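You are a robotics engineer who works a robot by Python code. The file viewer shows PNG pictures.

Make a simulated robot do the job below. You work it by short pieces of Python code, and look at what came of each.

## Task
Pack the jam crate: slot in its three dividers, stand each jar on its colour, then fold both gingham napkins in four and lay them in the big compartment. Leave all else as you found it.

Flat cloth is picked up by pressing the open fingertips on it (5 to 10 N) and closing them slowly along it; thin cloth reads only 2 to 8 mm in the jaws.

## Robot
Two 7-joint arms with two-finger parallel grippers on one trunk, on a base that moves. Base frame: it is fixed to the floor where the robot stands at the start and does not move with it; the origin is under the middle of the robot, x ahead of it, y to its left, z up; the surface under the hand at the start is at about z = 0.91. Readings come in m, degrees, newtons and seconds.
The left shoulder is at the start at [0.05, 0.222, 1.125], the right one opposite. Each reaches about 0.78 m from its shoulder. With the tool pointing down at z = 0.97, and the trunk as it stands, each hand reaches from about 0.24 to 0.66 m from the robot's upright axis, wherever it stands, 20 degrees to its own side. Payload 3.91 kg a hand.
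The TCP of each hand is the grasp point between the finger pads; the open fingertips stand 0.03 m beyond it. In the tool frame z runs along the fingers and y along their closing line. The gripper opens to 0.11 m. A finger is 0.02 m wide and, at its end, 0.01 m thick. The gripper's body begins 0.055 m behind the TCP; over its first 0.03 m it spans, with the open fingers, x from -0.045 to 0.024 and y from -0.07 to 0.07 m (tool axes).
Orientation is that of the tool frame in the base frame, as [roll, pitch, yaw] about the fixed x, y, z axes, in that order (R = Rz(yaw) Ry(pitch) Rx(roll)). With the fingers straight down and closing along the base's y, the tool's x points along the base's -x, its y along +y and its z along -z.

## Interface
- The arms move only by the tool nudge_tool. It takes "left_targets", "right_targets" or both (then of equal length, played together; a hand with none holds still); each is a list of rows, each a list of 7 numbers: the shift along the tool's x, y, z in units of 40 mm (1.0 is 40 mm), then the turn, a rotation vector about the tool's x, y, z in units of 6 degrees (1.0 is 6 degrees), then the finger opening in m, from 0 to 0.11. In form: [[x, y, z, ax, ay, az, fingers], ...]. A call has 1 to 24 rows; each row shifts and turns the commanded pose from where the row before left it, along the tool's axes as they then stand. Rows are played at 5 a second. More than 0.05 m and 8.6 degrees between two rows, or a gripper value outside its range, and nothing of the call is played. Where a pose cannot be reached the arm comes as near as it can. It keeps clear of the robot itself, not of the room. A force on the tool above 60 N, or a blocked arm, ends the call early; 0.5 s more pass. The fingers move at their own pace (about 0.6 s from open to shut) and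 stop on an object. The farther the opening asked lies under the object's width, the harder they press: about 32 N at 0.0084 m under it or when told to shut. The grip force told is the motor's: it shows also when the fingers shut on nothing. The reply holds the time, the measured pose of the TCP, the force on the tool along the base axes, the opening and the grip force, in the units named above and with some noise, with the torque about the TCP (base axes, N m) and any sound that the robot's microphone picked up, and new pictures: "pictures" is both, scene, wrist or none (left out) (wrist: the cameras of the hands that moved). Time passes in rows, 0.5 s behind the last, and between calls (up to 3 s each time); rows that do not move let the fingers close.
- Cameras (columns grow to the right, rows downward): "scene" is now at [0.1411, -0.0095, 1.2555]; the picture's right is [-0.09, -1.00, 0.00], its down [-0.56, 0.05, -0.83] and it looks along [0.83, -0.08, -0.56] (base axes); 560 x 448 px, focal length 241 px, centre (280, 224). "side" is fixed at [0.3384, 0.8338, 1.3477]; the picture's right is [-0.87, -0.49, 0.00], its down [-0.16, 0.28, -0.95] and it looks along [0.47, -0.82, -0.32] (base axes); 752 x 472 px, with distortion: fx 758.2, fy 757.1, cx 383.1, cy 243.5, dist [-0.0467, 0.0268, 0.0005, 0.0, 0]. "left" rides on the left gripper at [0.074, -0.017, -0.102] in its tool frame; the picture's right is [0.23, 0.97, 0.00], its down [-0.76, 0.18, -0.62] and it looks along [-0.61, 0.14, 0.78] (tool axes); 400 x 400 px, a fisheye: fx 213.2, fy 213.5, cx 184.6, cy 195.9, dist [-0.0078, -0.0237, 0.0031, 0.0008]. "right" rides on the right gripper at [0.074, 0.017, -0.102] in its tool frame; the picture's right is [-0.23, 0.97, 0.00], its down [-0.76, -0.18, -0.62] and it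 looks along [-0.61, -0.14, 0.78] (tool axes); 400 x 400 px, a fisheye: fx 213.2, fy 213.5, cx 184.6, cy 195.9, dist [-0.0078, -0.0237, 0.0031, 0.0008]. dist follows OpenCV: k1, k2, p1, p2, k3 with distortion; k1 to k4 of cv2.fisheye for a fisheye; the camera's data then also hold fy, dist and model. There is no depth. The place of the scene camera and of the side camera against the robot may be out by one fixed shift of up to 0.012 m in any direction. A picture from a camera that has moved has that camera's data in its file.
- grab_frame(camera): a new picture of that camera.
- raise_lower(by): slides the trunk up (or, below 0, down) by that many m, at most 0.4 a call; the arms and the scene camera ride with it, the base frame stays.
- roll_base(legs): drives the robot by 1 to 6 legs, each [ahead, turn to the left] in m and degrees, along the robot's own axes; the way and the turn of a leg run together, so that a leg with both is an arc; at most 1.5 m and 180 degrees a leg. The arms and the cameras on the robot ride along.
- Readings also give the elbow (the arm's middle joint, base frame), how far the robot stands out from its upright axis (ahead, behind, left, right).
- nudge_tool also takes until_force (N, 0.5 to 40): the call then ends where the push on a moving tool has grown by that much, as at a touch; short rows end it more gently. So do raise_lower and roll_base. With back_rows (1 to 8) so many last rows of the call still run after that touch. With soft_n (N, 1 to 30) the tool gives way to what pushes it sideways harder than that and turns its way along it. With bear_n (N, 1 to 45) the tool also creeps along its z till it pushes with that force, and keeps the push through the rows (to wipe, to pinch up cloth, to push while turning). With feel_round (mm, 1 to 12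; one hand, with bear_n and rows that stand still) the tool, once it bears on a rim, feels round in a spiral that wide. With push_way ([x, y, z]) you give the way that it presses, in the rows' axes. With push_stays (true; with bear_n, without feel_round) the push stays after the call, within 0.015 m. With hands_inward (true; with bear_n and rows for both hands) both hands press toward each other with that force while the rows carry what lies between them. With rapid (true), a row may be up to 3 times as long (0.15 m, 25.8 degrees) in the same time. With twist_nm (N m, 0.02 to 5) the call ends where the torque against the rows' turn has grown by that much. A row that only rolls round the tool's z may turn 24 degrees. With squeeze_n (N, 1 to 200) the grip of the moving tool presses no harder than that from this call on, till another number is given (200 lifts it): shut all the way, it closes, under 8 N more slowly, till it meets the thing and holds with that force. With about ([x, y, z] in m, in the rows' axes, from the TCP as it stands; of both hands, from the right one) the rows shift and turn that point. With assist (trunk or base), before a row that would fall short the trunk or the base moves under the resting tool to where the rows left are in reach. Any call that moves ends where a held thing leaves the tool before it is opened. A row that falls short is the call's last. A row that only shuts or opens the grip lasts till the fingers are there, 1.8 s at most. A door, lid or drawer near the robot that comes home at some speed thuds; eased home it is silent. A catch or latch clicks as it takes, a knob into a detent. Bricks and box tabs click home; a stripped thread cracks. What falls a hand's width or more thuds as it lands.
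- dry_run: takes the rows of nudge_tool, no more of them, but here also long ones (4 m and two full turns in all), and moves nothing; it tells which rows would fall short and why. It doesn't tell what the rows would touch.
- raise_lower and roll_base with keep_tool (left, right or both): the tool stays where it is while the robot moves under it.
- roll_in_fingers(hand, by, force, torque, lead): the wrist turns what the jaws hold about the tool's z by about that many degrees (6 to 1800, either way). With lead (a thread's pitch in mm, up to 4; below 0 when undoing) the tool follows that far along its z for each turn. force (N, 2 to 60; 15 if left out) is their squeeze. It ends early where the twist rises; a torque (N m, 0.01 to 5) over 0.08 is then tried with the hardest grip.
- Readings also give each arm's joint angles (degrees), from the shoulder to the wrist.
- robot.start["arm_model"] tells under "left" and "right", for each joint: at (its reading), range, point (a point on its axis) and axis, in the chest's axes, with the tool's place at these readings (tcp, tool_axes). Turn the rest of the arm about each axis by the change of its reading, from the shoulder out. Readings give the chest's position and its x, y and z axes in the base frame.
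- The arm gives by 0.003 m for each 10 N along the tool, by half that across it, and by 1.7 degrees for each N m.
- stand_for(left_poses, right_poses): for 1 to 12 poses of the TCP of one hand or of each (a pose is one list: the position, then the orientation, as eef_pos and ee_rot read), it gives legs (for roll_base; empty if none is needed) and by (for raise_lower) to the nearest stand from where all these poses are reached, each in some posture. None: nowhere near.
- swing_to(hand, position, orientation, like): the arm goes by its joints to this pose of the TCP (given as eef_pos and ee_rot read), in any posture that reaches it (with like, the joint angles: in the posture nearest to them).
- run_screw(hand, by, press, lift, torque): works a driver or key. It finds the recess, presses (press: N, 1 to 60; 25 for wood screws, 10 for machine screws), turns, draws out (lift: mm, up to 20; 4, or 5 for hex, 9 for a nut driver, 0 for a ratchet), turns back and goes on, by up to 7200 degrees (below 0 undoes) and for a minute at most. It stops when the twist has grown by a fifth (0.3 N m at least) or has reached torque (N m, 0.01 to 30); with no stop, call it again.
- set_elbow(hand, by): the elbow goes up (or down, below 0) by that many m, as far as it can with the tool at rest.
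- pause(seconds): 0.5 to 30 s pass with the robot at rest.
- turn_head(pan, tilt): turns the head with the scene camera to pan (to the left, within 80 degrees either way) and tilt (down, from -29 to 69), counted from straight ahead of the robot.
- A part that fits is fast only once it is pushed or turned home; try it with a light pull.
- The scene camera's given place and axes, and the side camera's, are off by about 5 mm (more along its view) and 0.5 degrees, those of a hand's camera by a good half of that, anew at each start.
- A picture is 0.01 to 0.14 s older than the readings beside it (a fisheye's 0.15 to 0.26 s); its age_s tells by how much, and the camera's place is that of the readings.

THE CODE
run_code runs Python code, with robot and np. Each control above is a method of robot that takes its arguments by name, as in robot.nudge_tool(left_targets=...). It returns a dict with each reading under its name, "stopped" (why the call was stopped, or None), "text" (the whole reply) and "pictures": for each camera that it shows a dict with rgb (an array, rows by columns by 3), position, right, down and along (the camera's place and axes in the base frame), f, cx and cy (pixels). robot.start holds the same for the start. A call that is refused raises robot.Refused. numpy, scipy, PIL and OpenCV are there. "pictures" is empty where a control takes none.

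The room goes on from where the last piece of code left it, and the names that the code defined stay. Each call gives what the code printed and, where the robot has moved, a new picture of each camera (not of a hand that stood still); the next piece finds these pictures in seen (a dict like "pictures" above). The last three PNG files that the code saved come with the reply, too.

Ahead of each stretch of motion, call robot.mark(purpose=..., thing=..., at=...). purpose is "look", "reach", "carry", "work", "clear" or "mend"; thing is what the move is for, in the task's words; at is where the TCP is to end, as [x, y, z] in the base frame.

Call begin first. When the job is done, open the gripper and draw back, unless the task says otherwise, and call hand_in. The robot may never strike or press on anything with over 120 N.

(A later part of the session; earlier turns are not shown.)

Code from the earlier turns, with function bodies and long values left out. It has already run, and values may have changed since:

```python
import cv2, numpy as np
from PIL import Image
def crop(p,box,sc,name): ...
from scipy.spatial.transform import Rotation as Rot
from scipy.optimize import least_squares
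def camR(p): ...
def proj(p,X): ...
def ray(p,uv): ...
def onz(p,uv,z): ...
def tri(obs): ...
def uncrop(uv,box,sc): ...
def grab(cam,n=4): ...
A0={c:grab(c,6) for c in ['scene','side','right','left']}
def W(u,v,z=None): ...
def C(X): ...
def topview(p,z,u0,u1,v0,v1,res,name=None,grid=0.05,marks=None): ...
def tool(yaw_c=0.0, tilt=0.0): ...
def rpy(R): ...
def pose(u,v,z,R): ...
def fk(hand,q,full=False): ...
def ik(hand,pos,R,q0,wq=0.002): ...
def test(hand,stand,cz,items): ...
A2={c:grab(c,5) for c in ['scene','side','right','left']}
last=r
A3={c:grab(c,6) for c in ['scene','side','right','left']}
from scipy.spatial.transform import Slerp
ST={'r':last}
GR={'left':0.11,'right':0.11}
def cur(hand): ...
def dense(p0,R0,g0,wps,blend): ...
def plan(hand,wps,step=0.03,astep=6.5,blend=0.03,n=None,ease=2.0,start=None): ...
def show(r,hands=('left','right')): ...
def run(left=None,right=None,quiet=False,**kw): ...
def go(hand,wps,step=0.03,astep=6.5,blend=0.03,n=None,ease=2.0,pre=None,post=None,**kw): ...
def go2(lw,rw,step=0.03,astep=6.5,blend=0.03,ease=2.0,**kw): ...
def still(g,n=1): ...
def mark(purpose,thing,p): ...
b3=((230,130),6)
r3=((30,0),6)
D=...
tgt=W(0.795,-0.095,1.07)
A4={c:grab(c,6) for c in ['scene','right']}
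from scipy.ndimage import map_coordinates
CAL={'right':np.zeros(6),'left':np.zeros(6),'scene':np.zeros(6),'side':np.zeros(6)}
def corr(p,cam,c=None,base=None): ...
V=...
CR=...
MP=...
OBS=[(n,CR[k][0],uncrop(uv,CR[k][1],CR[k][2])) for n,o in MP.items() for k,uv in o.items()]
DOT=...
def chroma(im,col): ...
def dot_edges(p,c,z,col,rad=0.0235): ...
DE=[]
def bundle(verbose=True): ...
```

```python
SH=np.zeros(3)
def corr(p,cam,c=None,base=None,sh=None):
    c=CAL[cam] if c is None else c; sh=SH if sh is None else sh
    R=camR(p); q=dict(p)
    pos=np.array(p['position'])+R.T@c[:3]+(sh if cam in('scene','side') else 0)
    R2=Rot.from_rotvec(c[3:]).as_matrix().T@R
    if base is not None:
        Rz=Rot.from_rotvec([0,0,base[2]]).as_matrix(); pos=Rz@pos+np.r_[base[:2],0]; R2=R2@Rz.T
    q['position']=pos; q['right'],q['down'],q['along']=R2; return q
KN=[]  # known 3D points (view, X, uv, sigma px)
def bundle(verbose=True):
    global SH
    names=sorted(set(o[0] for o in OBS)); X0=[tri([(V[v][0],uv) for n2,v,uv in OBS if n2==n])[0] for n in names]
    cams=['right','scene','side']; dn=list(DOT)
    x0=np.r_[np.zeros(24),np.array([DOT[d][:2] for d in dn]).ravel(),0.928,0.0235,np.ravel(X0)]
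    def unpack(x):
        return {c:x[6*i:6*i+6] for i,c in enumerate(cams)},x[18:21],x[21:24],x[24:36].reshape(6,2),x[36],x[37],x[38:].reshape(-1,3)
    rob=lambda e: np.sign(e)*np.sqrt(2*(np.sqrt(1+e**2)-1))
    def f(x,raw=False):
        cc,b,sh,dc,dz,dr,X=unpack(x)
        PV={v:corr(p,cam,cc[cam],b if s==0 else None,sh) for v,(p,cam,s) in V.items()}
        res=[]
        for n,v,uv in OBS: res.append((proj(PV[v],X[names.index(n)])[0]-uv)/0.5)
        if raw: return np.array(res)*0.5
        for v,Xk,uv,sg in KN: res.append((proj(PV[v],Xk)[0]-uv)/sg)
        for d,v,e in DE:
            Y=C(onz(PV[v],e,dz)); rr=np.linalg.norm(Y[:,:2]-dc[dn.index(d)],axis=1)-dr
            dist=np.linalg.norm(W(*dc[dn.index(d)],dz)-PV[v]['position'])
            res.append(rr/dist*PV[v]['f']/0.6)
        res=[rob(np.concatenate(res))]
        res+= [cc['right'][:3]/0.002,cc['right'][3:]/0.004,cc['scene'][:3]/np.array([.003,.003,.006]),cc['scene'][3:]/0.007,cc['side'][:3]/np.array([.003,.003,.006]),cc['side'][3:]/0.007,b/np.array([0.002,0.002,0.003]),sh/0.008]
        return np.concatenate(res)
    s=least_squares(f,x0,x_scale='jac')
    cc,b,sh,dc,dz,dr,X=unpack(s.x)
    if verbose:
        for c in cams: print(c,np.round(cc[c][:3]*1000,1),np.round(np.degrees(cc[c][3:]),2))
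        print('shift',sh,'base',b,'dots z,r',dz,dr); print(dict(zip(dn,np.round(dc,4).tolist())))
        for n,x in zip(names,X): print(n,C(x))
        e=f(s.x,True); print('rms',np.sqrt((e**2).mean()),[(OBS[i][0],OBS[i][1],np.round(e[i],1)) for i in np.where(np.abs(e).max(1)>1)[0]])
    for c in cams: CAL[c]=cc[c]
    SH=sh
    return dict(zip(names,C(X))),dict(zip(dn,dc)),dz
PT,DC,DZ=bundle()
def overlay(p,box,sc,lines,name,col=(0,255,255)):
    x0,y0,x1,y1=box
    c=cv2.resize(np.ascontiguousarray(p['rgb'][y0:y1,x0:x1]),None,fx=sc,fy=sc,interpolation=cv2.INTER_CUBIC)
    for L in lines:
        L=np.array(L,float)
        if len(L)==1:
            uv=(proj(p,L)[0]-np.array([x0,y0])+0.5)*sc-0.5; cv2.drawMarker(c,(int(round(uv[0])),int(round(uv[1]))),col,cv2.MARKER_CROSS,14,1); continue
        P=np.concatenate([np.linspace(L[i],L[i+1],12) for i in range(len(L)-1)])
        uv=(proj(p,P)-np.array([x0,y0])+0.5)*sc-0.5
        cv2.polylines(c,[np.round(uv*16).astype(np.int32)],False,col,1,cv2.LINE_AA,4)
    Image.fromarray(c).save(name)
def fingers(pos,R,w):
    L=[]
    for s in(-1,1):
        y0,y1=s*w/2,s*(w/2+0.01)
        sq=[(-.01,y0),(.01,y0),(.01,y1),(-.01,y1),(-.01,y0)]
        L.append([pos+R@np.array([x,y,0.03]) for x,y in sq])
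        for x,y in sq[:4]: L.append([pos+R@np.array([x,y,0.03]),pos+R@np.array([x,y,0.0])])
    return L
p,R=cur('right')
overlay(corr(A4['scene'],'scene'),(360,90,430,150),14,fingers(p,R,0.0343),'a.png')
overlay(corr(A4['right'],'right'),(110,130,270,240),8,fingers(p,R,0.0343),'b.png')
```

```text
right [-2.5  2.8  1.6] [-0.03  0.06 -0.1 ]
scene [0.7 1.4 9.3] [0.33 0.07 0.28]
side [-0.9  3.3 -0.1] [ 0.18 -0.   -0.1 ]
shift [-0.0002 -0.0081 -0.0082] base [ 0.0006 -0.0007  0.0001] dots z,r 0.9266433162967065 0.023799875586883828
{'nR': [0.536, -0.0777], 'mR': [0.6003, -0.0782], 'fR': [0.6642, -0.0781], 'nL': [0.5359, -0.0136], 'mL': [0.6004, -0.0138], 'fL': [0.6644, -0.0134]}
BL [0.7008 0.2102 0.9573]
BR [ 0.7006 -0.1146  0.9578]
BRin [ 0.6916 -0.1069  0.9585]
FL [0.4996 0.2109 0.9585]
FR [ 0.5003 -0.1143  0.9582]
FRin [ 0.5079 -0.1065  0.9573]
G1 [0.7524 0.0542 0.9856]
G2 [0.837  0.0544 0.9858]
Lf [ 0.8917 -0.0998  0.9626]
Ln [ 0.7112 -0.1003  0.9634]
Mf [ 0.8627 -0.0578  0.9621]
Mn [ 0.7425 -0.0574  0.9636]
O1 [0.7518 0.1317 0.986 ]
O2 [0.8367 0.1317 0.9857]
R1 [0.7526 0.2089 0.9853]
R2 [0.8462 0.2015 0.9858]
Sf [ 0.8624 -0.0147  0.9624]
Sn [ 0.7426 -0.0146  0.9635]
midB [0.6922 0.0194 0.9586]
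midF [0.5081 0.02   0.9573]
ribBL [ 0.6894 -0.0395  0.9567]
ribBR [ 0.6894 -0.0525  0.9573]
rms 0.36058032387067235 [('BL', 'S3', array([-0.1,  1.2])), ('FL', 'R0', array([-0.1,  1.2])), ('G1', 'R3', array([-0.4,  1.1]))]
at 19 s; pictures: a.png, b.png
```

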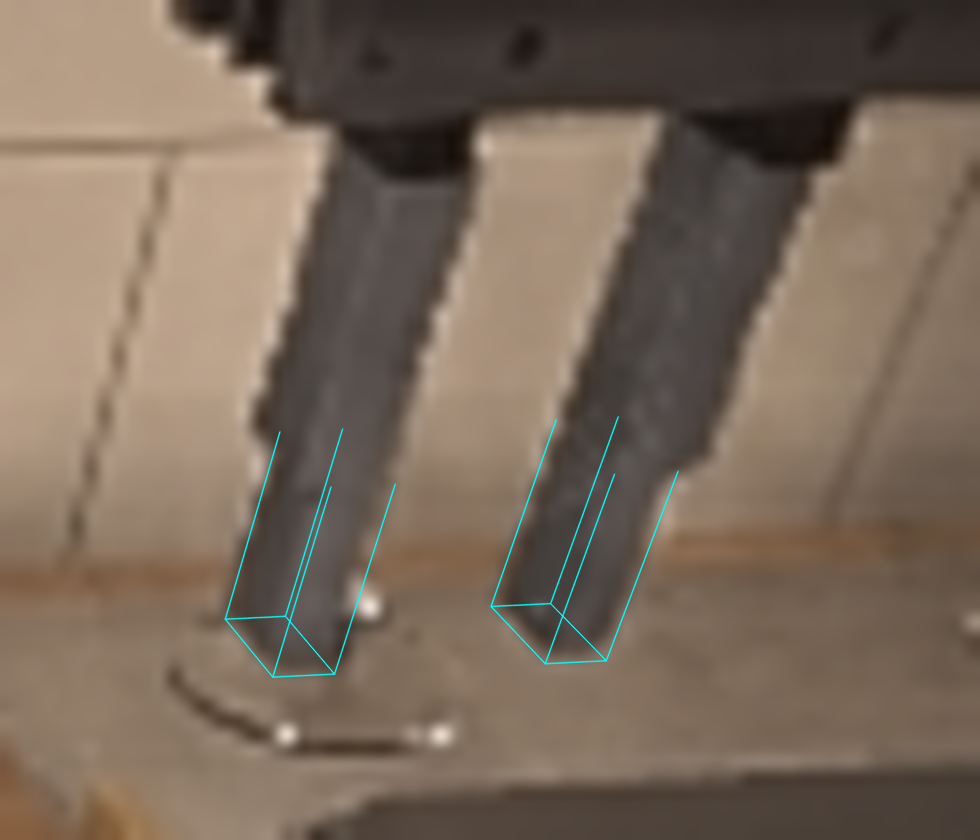

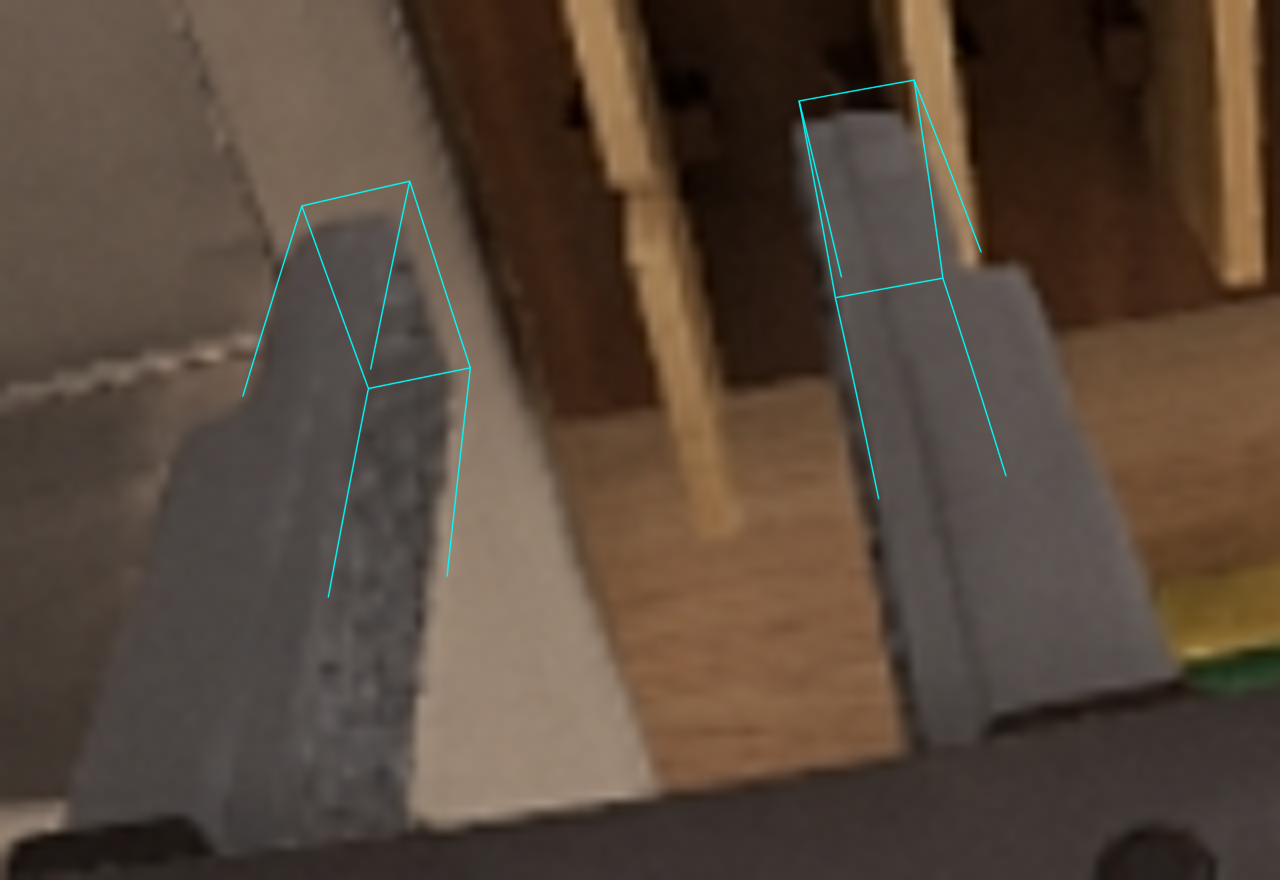

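```python
g=W(0.8015,-0.0995,0.970)
mark('reach','the long divider',g)
r=go('right',[(W(0.8015,-0.0995,1.02),tool(0),0.028),(g,None,0.026)],step=0.022)
A5=grab('right',4)
r=run(right=still(0.0,1))
crop(A5,(100,0,300,230),6,'a.png')
A6=grab('right',4); crop(A6,(100,0,300,230),6,'b.png')
```

```text
right uvz [ 0.8018 -0.0993  0.9694] rot [0.  0.1 0. ] F [ 0.1 -0.3 -0.5] T [ 0.05 -0.16 -0.13] w 0.0273 gf 0.1 q [  99.   60. -114.   61.  -78.   78. -161.]
  >> right joints allow a turn about the tool's z of: [330.0, -10.0]
  t 21.0 chest z 1.195
right uvz [ 0.8018 -0.0994  0.9694] rot [-0.1  0.  -0. ] F [ 0.5 -0.5 -0.7] T [ 0.03 -0.13 -0.12] w 0.0051 gf 31.5 q [  99.   60. -114.   61.  -78.   78. -161.]
  >> right joints allow a turn about the tool's z of: [330.0, -10.0]
  t 21.5 chest z 1.195
at 22 s; pictures: scene, right, side, a.png, b.png
```

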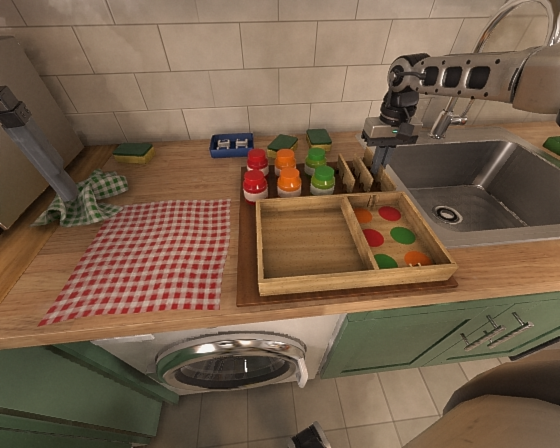

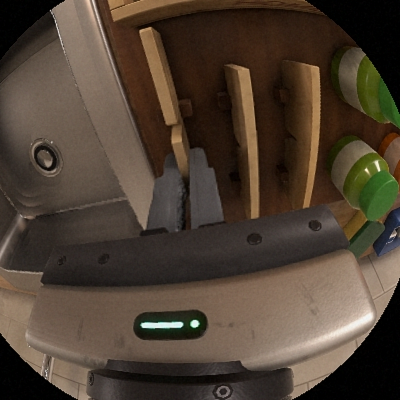

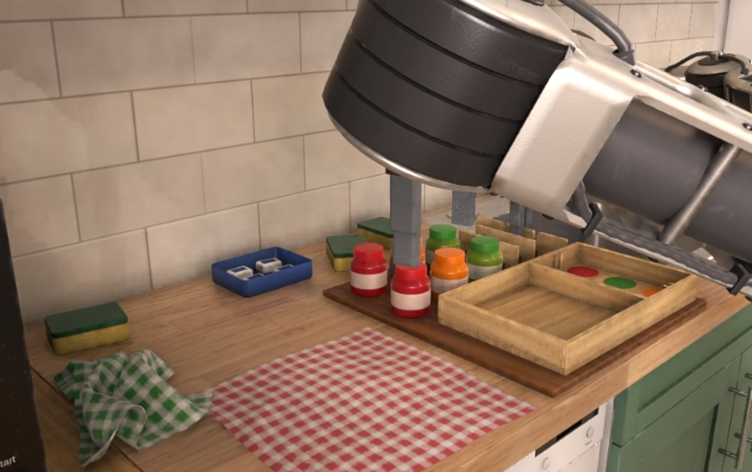

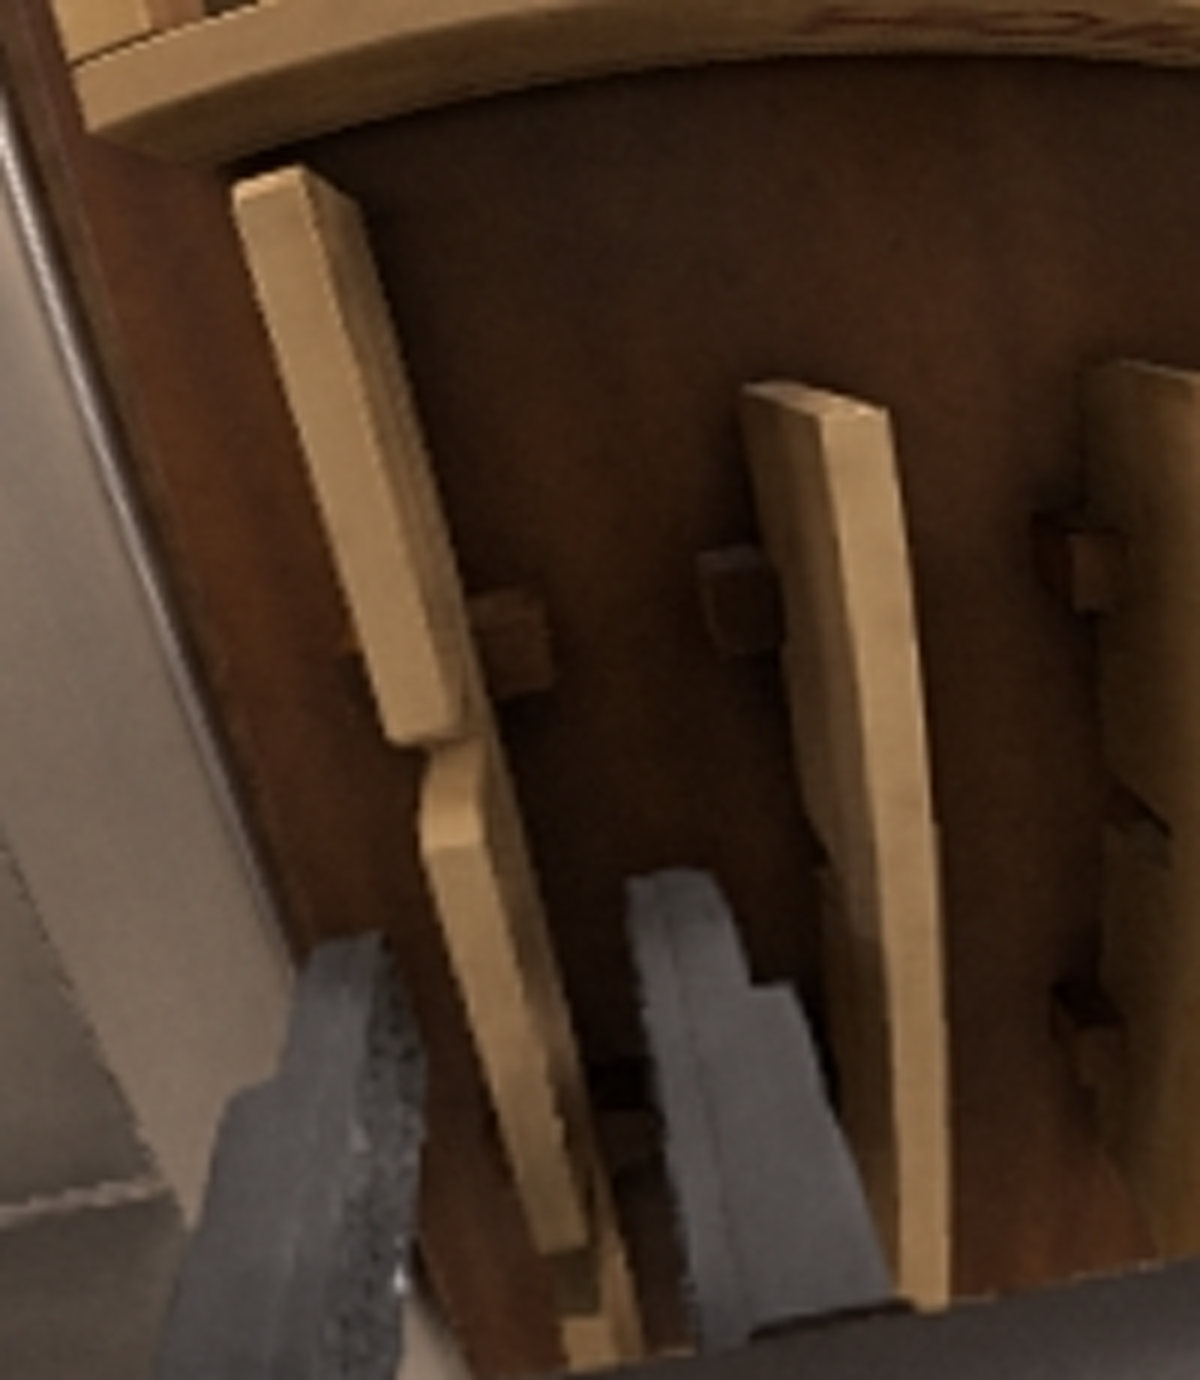

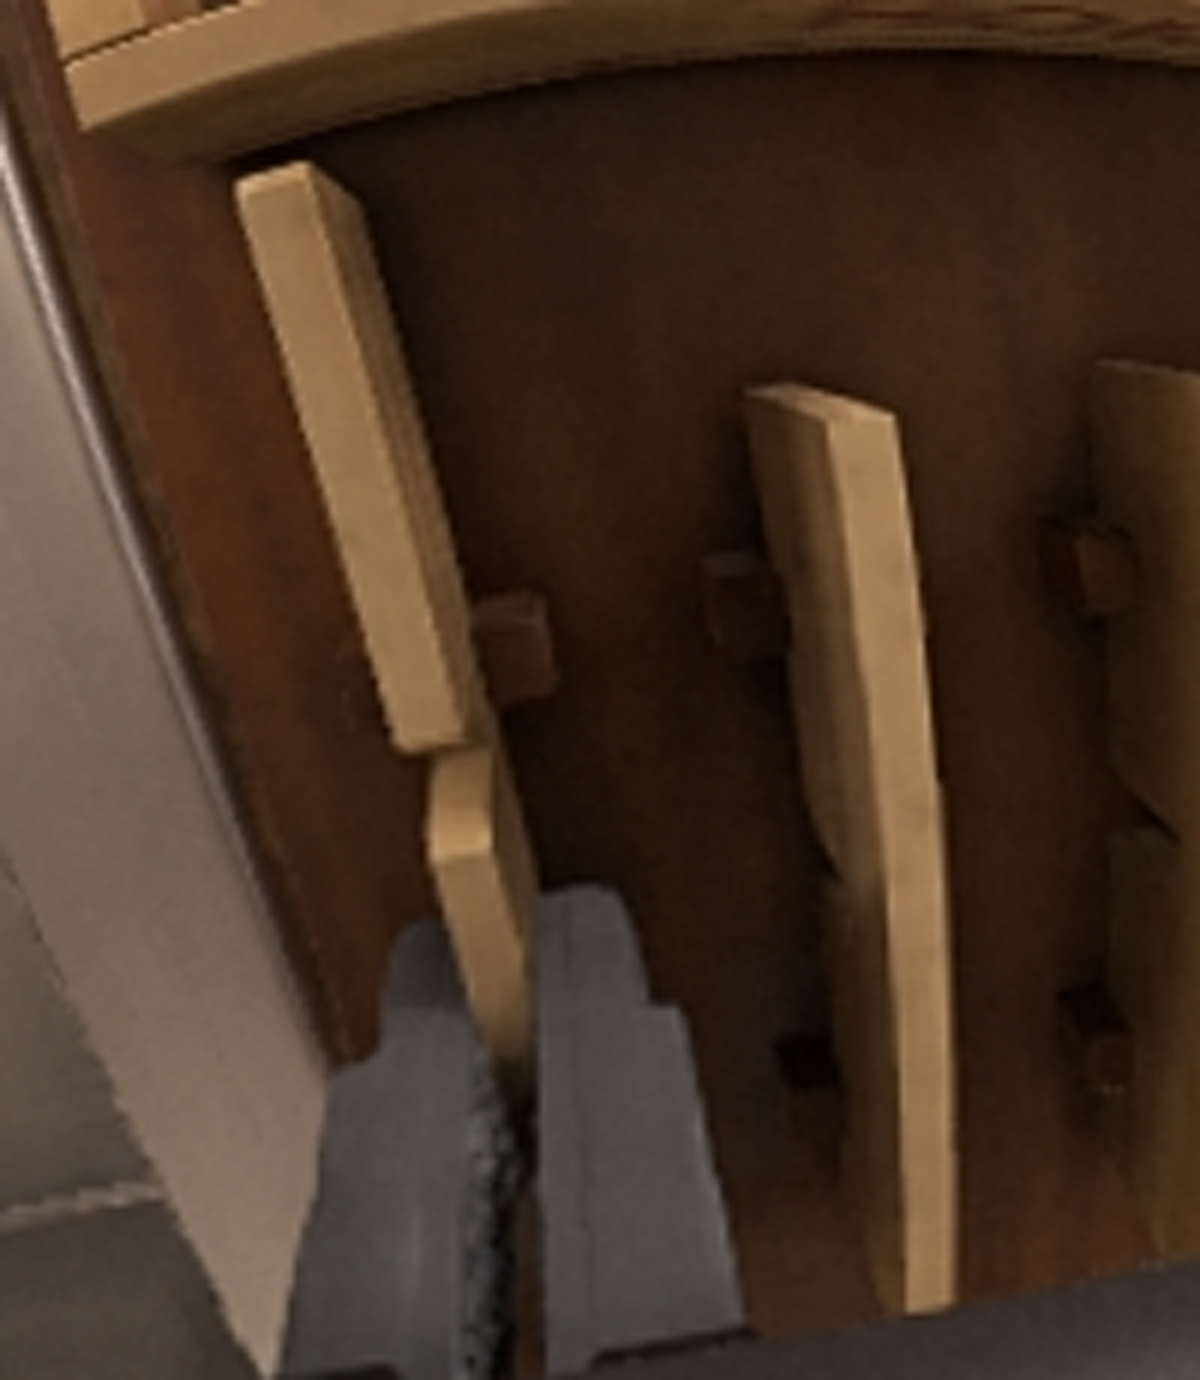

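```python
A6p=ST['r']
mark('carry','the long divider',W(0.6003,-0.0458,0.978))
r=go('right',[(W(0.8018,-0.0994,1.045),None,0.0),(W(0.6003,-0.0455,1.045),tool(0),0.0),(W(0.6003,-0.0455,1.018),None,0.0)],step=0.028,blend=[0.025,0.015])
A7={c:grab(c,5) for c in ['scene','right']}; A7p=ST['r']
crop(A7['right'],(90,0,290,230),6,'a.png')
crop(A7['scene'],(330,170,470,300),9,'b.png')
```

```text
right uvz [ 0.6001 -0.0454  1.0182] rot [-0.1  0.  -0. ] F [-1.6 -0.5 -0.2] T [ 0.05 -0.19  0.05] w 0.0051 gf 32.4 q [ 111.   89. -108.  123.  -88.   92. -126.]
  >> right joints allow a turn about the tool's z of: [290.0, -40.0]
  t 24.5 chest z 1.195
at 25 s; pictures: scene, right, side, a.png, b.png
```

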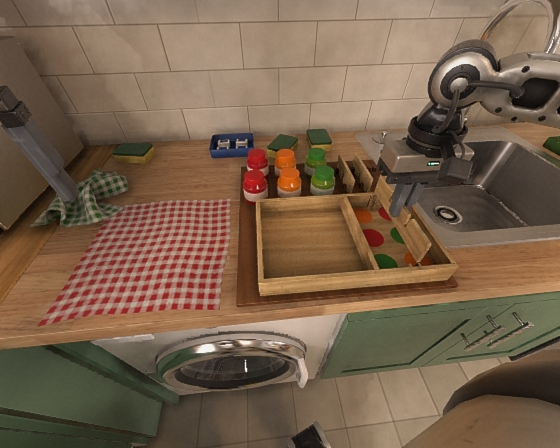

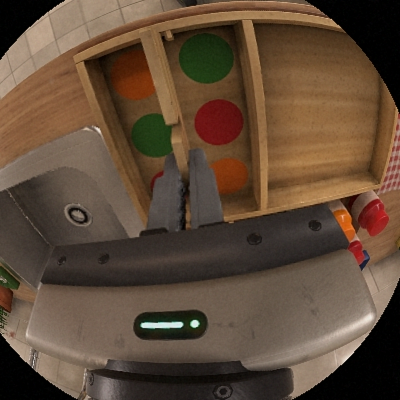

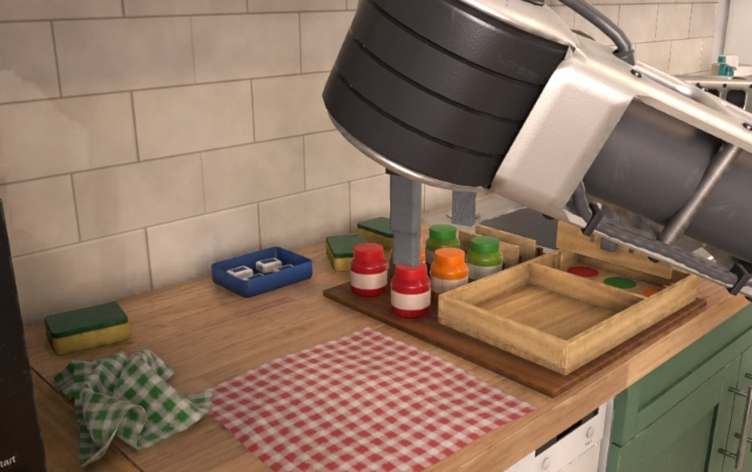

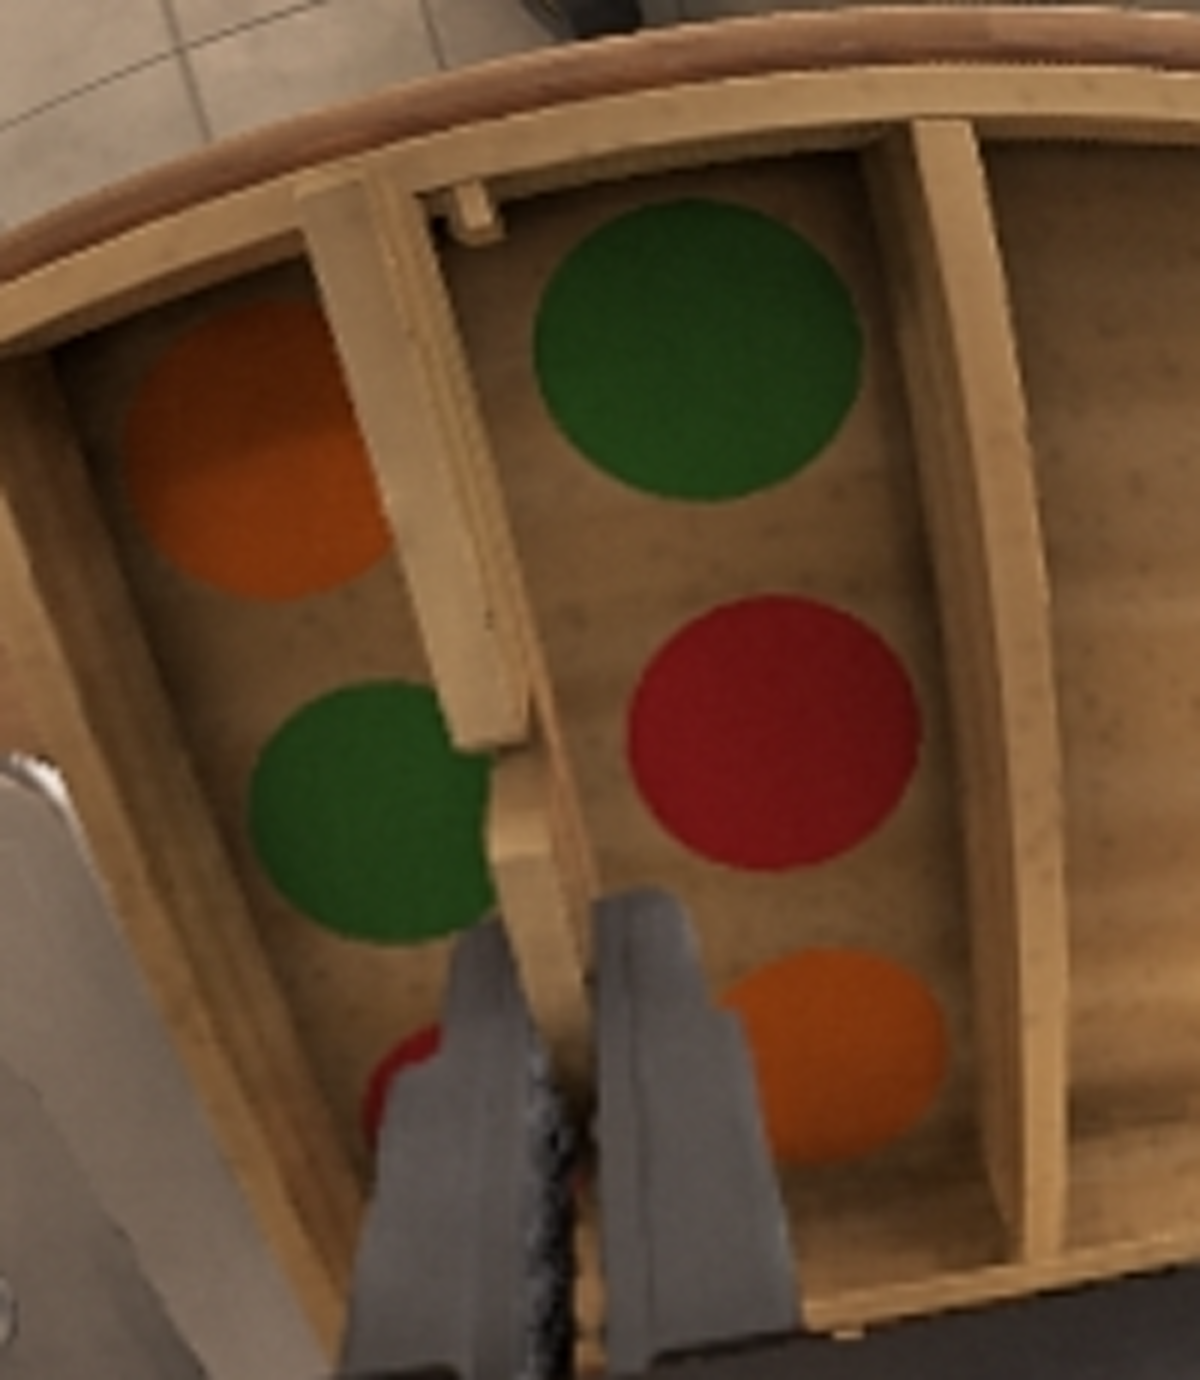

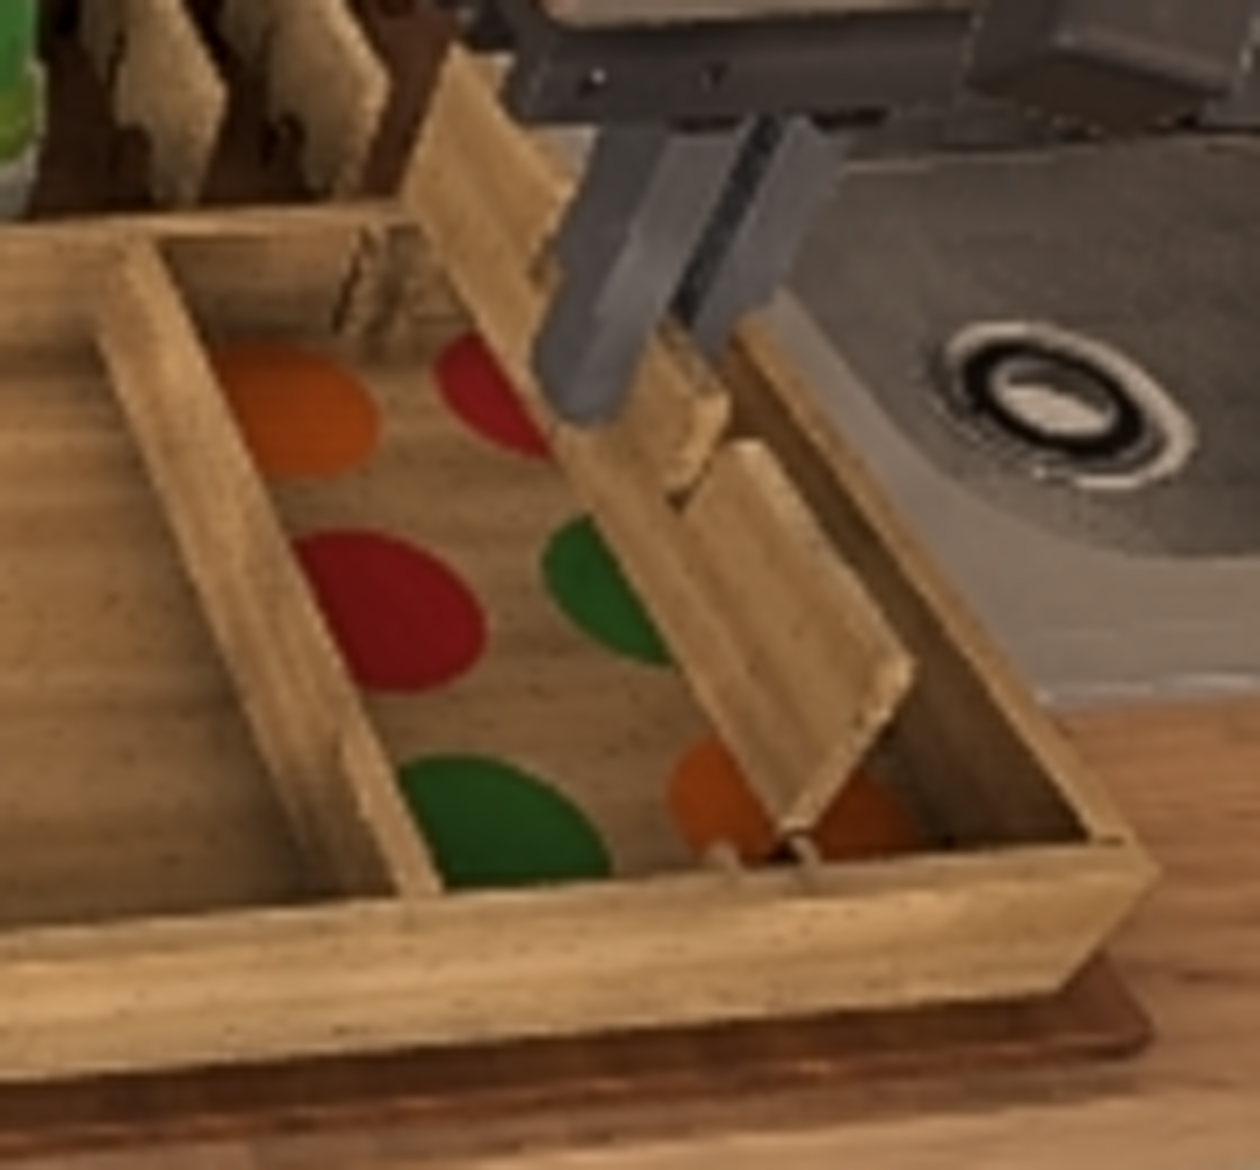

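```python
V['R5']=(A5,'right',1); V['R7']=(A7['right'],'right',1); V['S7']=(A7['scene'],'scene',1)
def addobs(view,org,sc,d):
    for n,uv in d.items(): OBS.append((n,view,uncrop(uv,org,sc)))
addobs('R5',(100,0),6,dict(BR=(88,133),Ln=(268,177),Mn=(855,412),Ls1=(422,738)))
addobs('R4',(120,0),7,dict(Ls1=(385,690)))
addobs('R7',(90,0),6,dict(midF=(943,120),midB=(1043,1260),ribFL=(475,207),Hn=(333,183),Hs1=(487,746)))
addobs('R2',(150,50),7,dict(ribFL=(513,203),ribFR=(441,193)))
addobs('R0',(130,40),5,dict(ribFL=(520,232),ribFR=(454,223)))
addobs('S7',(330,170),9,dict(ribFL=(728,855),ribFR=(805,851),Hn=(903,662),Hs1=(742,443),midF=(420,892)))
for dn,(u,v,col) in DOT.items():
    e=dot_edges(corr(A7['right'],'right'),DC[dn],DZ,col)
    if len(e)>=10: DE.append((dn,'R7',e)); print(dn,len(e))
PT,DC,DZ=bundle()
p,R=cur('right')
def box(c,hu,hv,z0,z1):
    L=[]
    sq=[(-hu,-hv),(hu,-hv),(hu,hv),(-hu,hv),(-hu,-hv)]
    for z in(z0,z1): L.append([W(c[0]+a,c[1]+b,z) for a,b in sq])
    for a,b in sq[:4]: L.append([W(c[0]+a,c[1]+b,z0),W(c[0]+a,c[1]+b,z1)])
    return L
c=C(p); L=box(c,0.0905,0.0027,c[2]-0.0515,c[2]-0.0065)
overlay(corr(A7['scene'],'scene'),(330,170,470,300),9,L,'b.png')
overlay(corr(A7['right'],'right'),(120,10,220,190),8,L,'a.png')
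```

```text
nR 28
mR 39
nL 40
mL 48
fL 33
right [-0.7  2.2  1.1] [-0.14  0.13 -0.2 ]
scene [-0.2  0.6  8.9] [ 0.28 -0.02  0.26]
side [-0.9  3.2 -1.9] [ 0.16 -0.1  -0.08]
shift [-0.0012 -0.0074 -0.0084] base [ 0.0005 -0.0013 -0.0001] dots z,r 0.9259692908403131 0.02383952452457631
{'nR': [0.536, -0.0765], 'mR': [0.6003, -0.077], 'fR': [0.6644, -0.0767], 'nL': [0.5359, -0.0123], 'mL': [0.6003, -0.0124], 'fL': [0.6641, -0.0121]}
BL [0.7003 0.2122 0.957 ]
BR [ 0.7009 -0.1134  0.9573]
BRin [ 0.6917 -0.1053  0.9584]
FL [0.499  0.2127 0.9582]
FR [ 0.5001 -0.1134  0.9576]
FRin [ 0.5076 -0.1055  0.9566]
G1 [0.7522 0.056  0.9854]
G2 [0.8369 0.0565 0.9856]
Hn [ 0.511  -0.0449  1.0114]
Hs1 [ 0.5645 -0.0455  1.0098]
Lf [ 0.8922 -0.0979  0.9622]
Ln [ 0.7118 -0.099   0.9624]
Ls1 [ 0.7667 -0.1001  0.9568]
Mf [ 0.8633 -0.0563  0.9615]
Mn [ 0.7425 -0.0565  0.9626]
O1 [0.7515 0.1336 0.9857]
O2 [0.8364 0.1339 0.9855]
R1 [0.7521 0.2109 0.9851]
R2 [0.846  0.2036 0.9856]
Sf [ 0.8625 -0.0126  0.9623]
Sn [ 0.7425 -0.0128  0.9632]
midB [0.6921 0.0209 0.9586]
midF [0.5076 0.0212 0.957 ]
ribBL [ 0.6893 -0.038   0.9566]
ribBR [ 0.6894 -0.0509  0.9573]
ribFL [ 0.5105 -0.0371  0.9576]
ribFR [ 0.5102 -0.0517  0.9579]
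rms 0.3588795682052217 [('BL', 'S3', array([0. , 1.2])), ('FL', 'R0', array([-0.1,  1.5])), ('G1', 'R3', array([-0.3,  1. ])), ('ribBL', 'R4', array([-1. ,  0.2])), ('Hn', 'S7', array([-1.1, -0.1]))]
at 25 s; pictures: b.png, a.png
```

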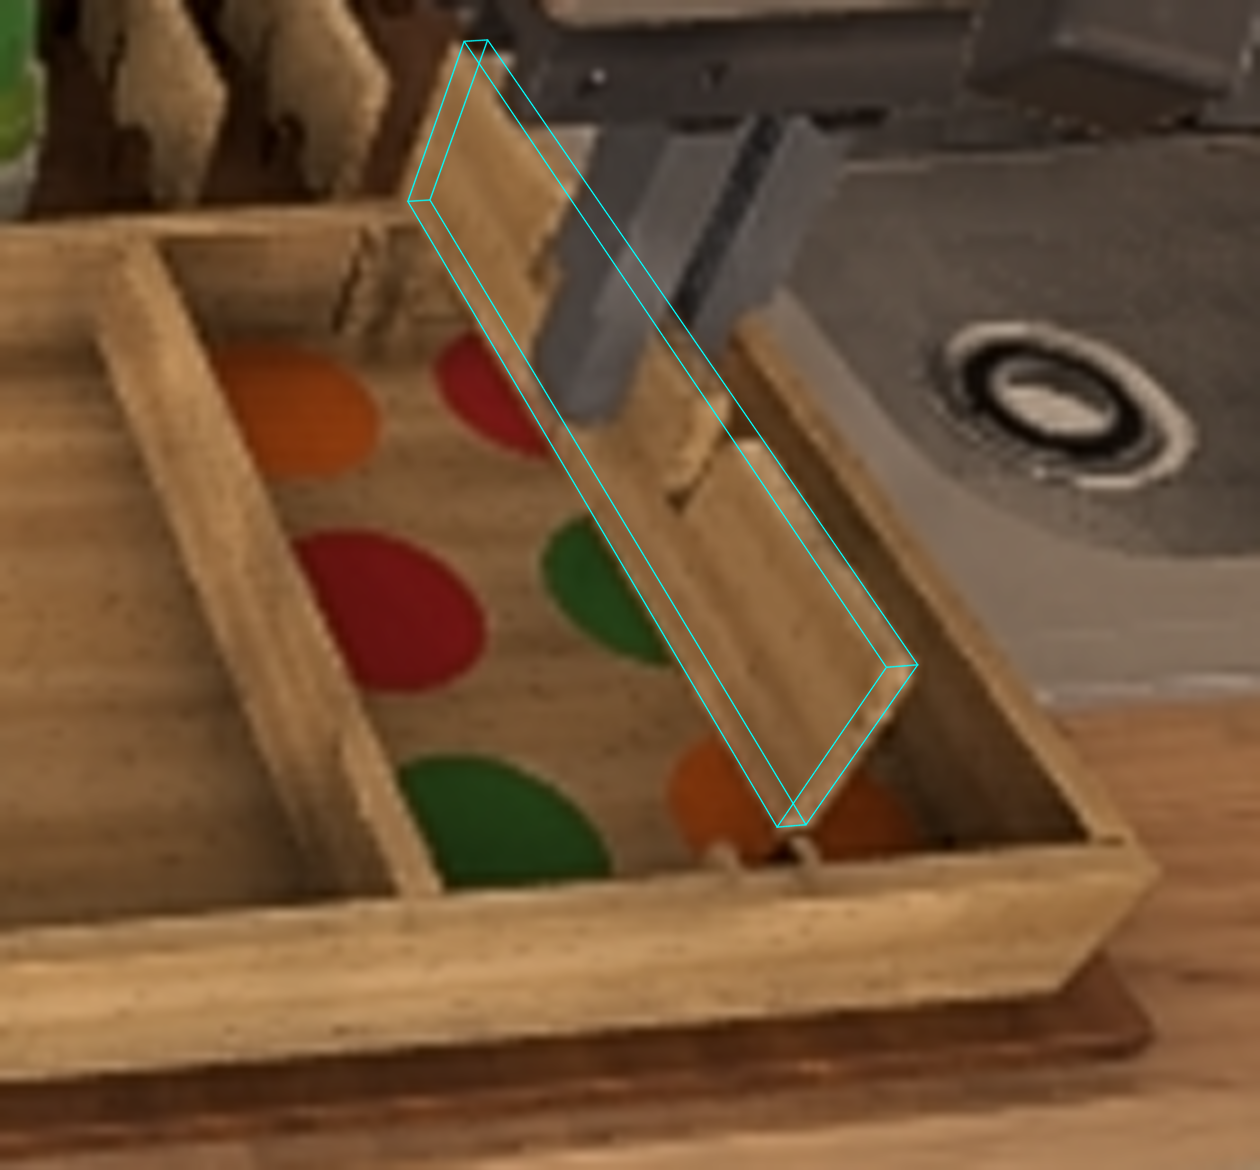

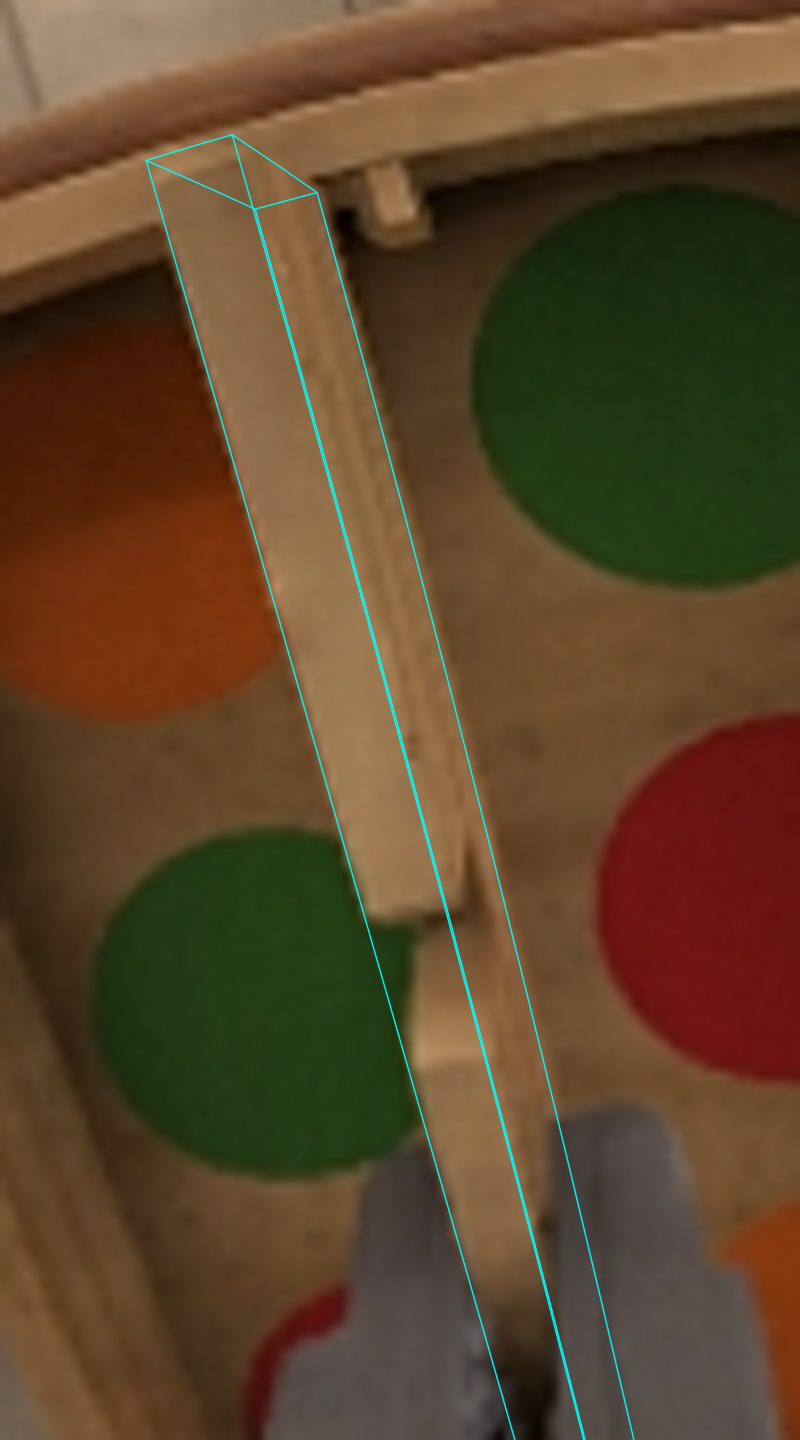

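```python
mark('work','the long divider',W(0.5994,-0.045,0.978))
r=go('right',[(W(0.5994,-0.045,1.013),tool(0),0.0),(W(0.5994,-0.045,0.973),None,0.0)],step=0.005,blend=0.002,ease=0.5,until_force=7)
A8={c:grab(c,4) for c in ['scene','right']}
crop(A8['right'],(90,0,290,230),6,'a.png')
crop(A8['scene'],(330,170,470,300),9,'b.png')
```

```text
right uvz [ 0.5992 -0.0446  0.9774] rot [-0.1  0.1  0. ] F [ 0.6 -1.   1.7] T [0.2  0.01 0.14] w 0.0051 gf 31.9 q [ 105.   89. -111.  123.  -93.   85. -126.]
  >> right joints allow a turn about the tool's z of: [290.0, -40.0]
  >> stopped in row 10 (right hand): the force on the tool changed by as much as was asked; the commanded pose now lies on the row's line, as far along as the tool got
  t 27.2 chest z 1.1949
at 27 s; pictures: scene, right, side, a.png, b.png
```

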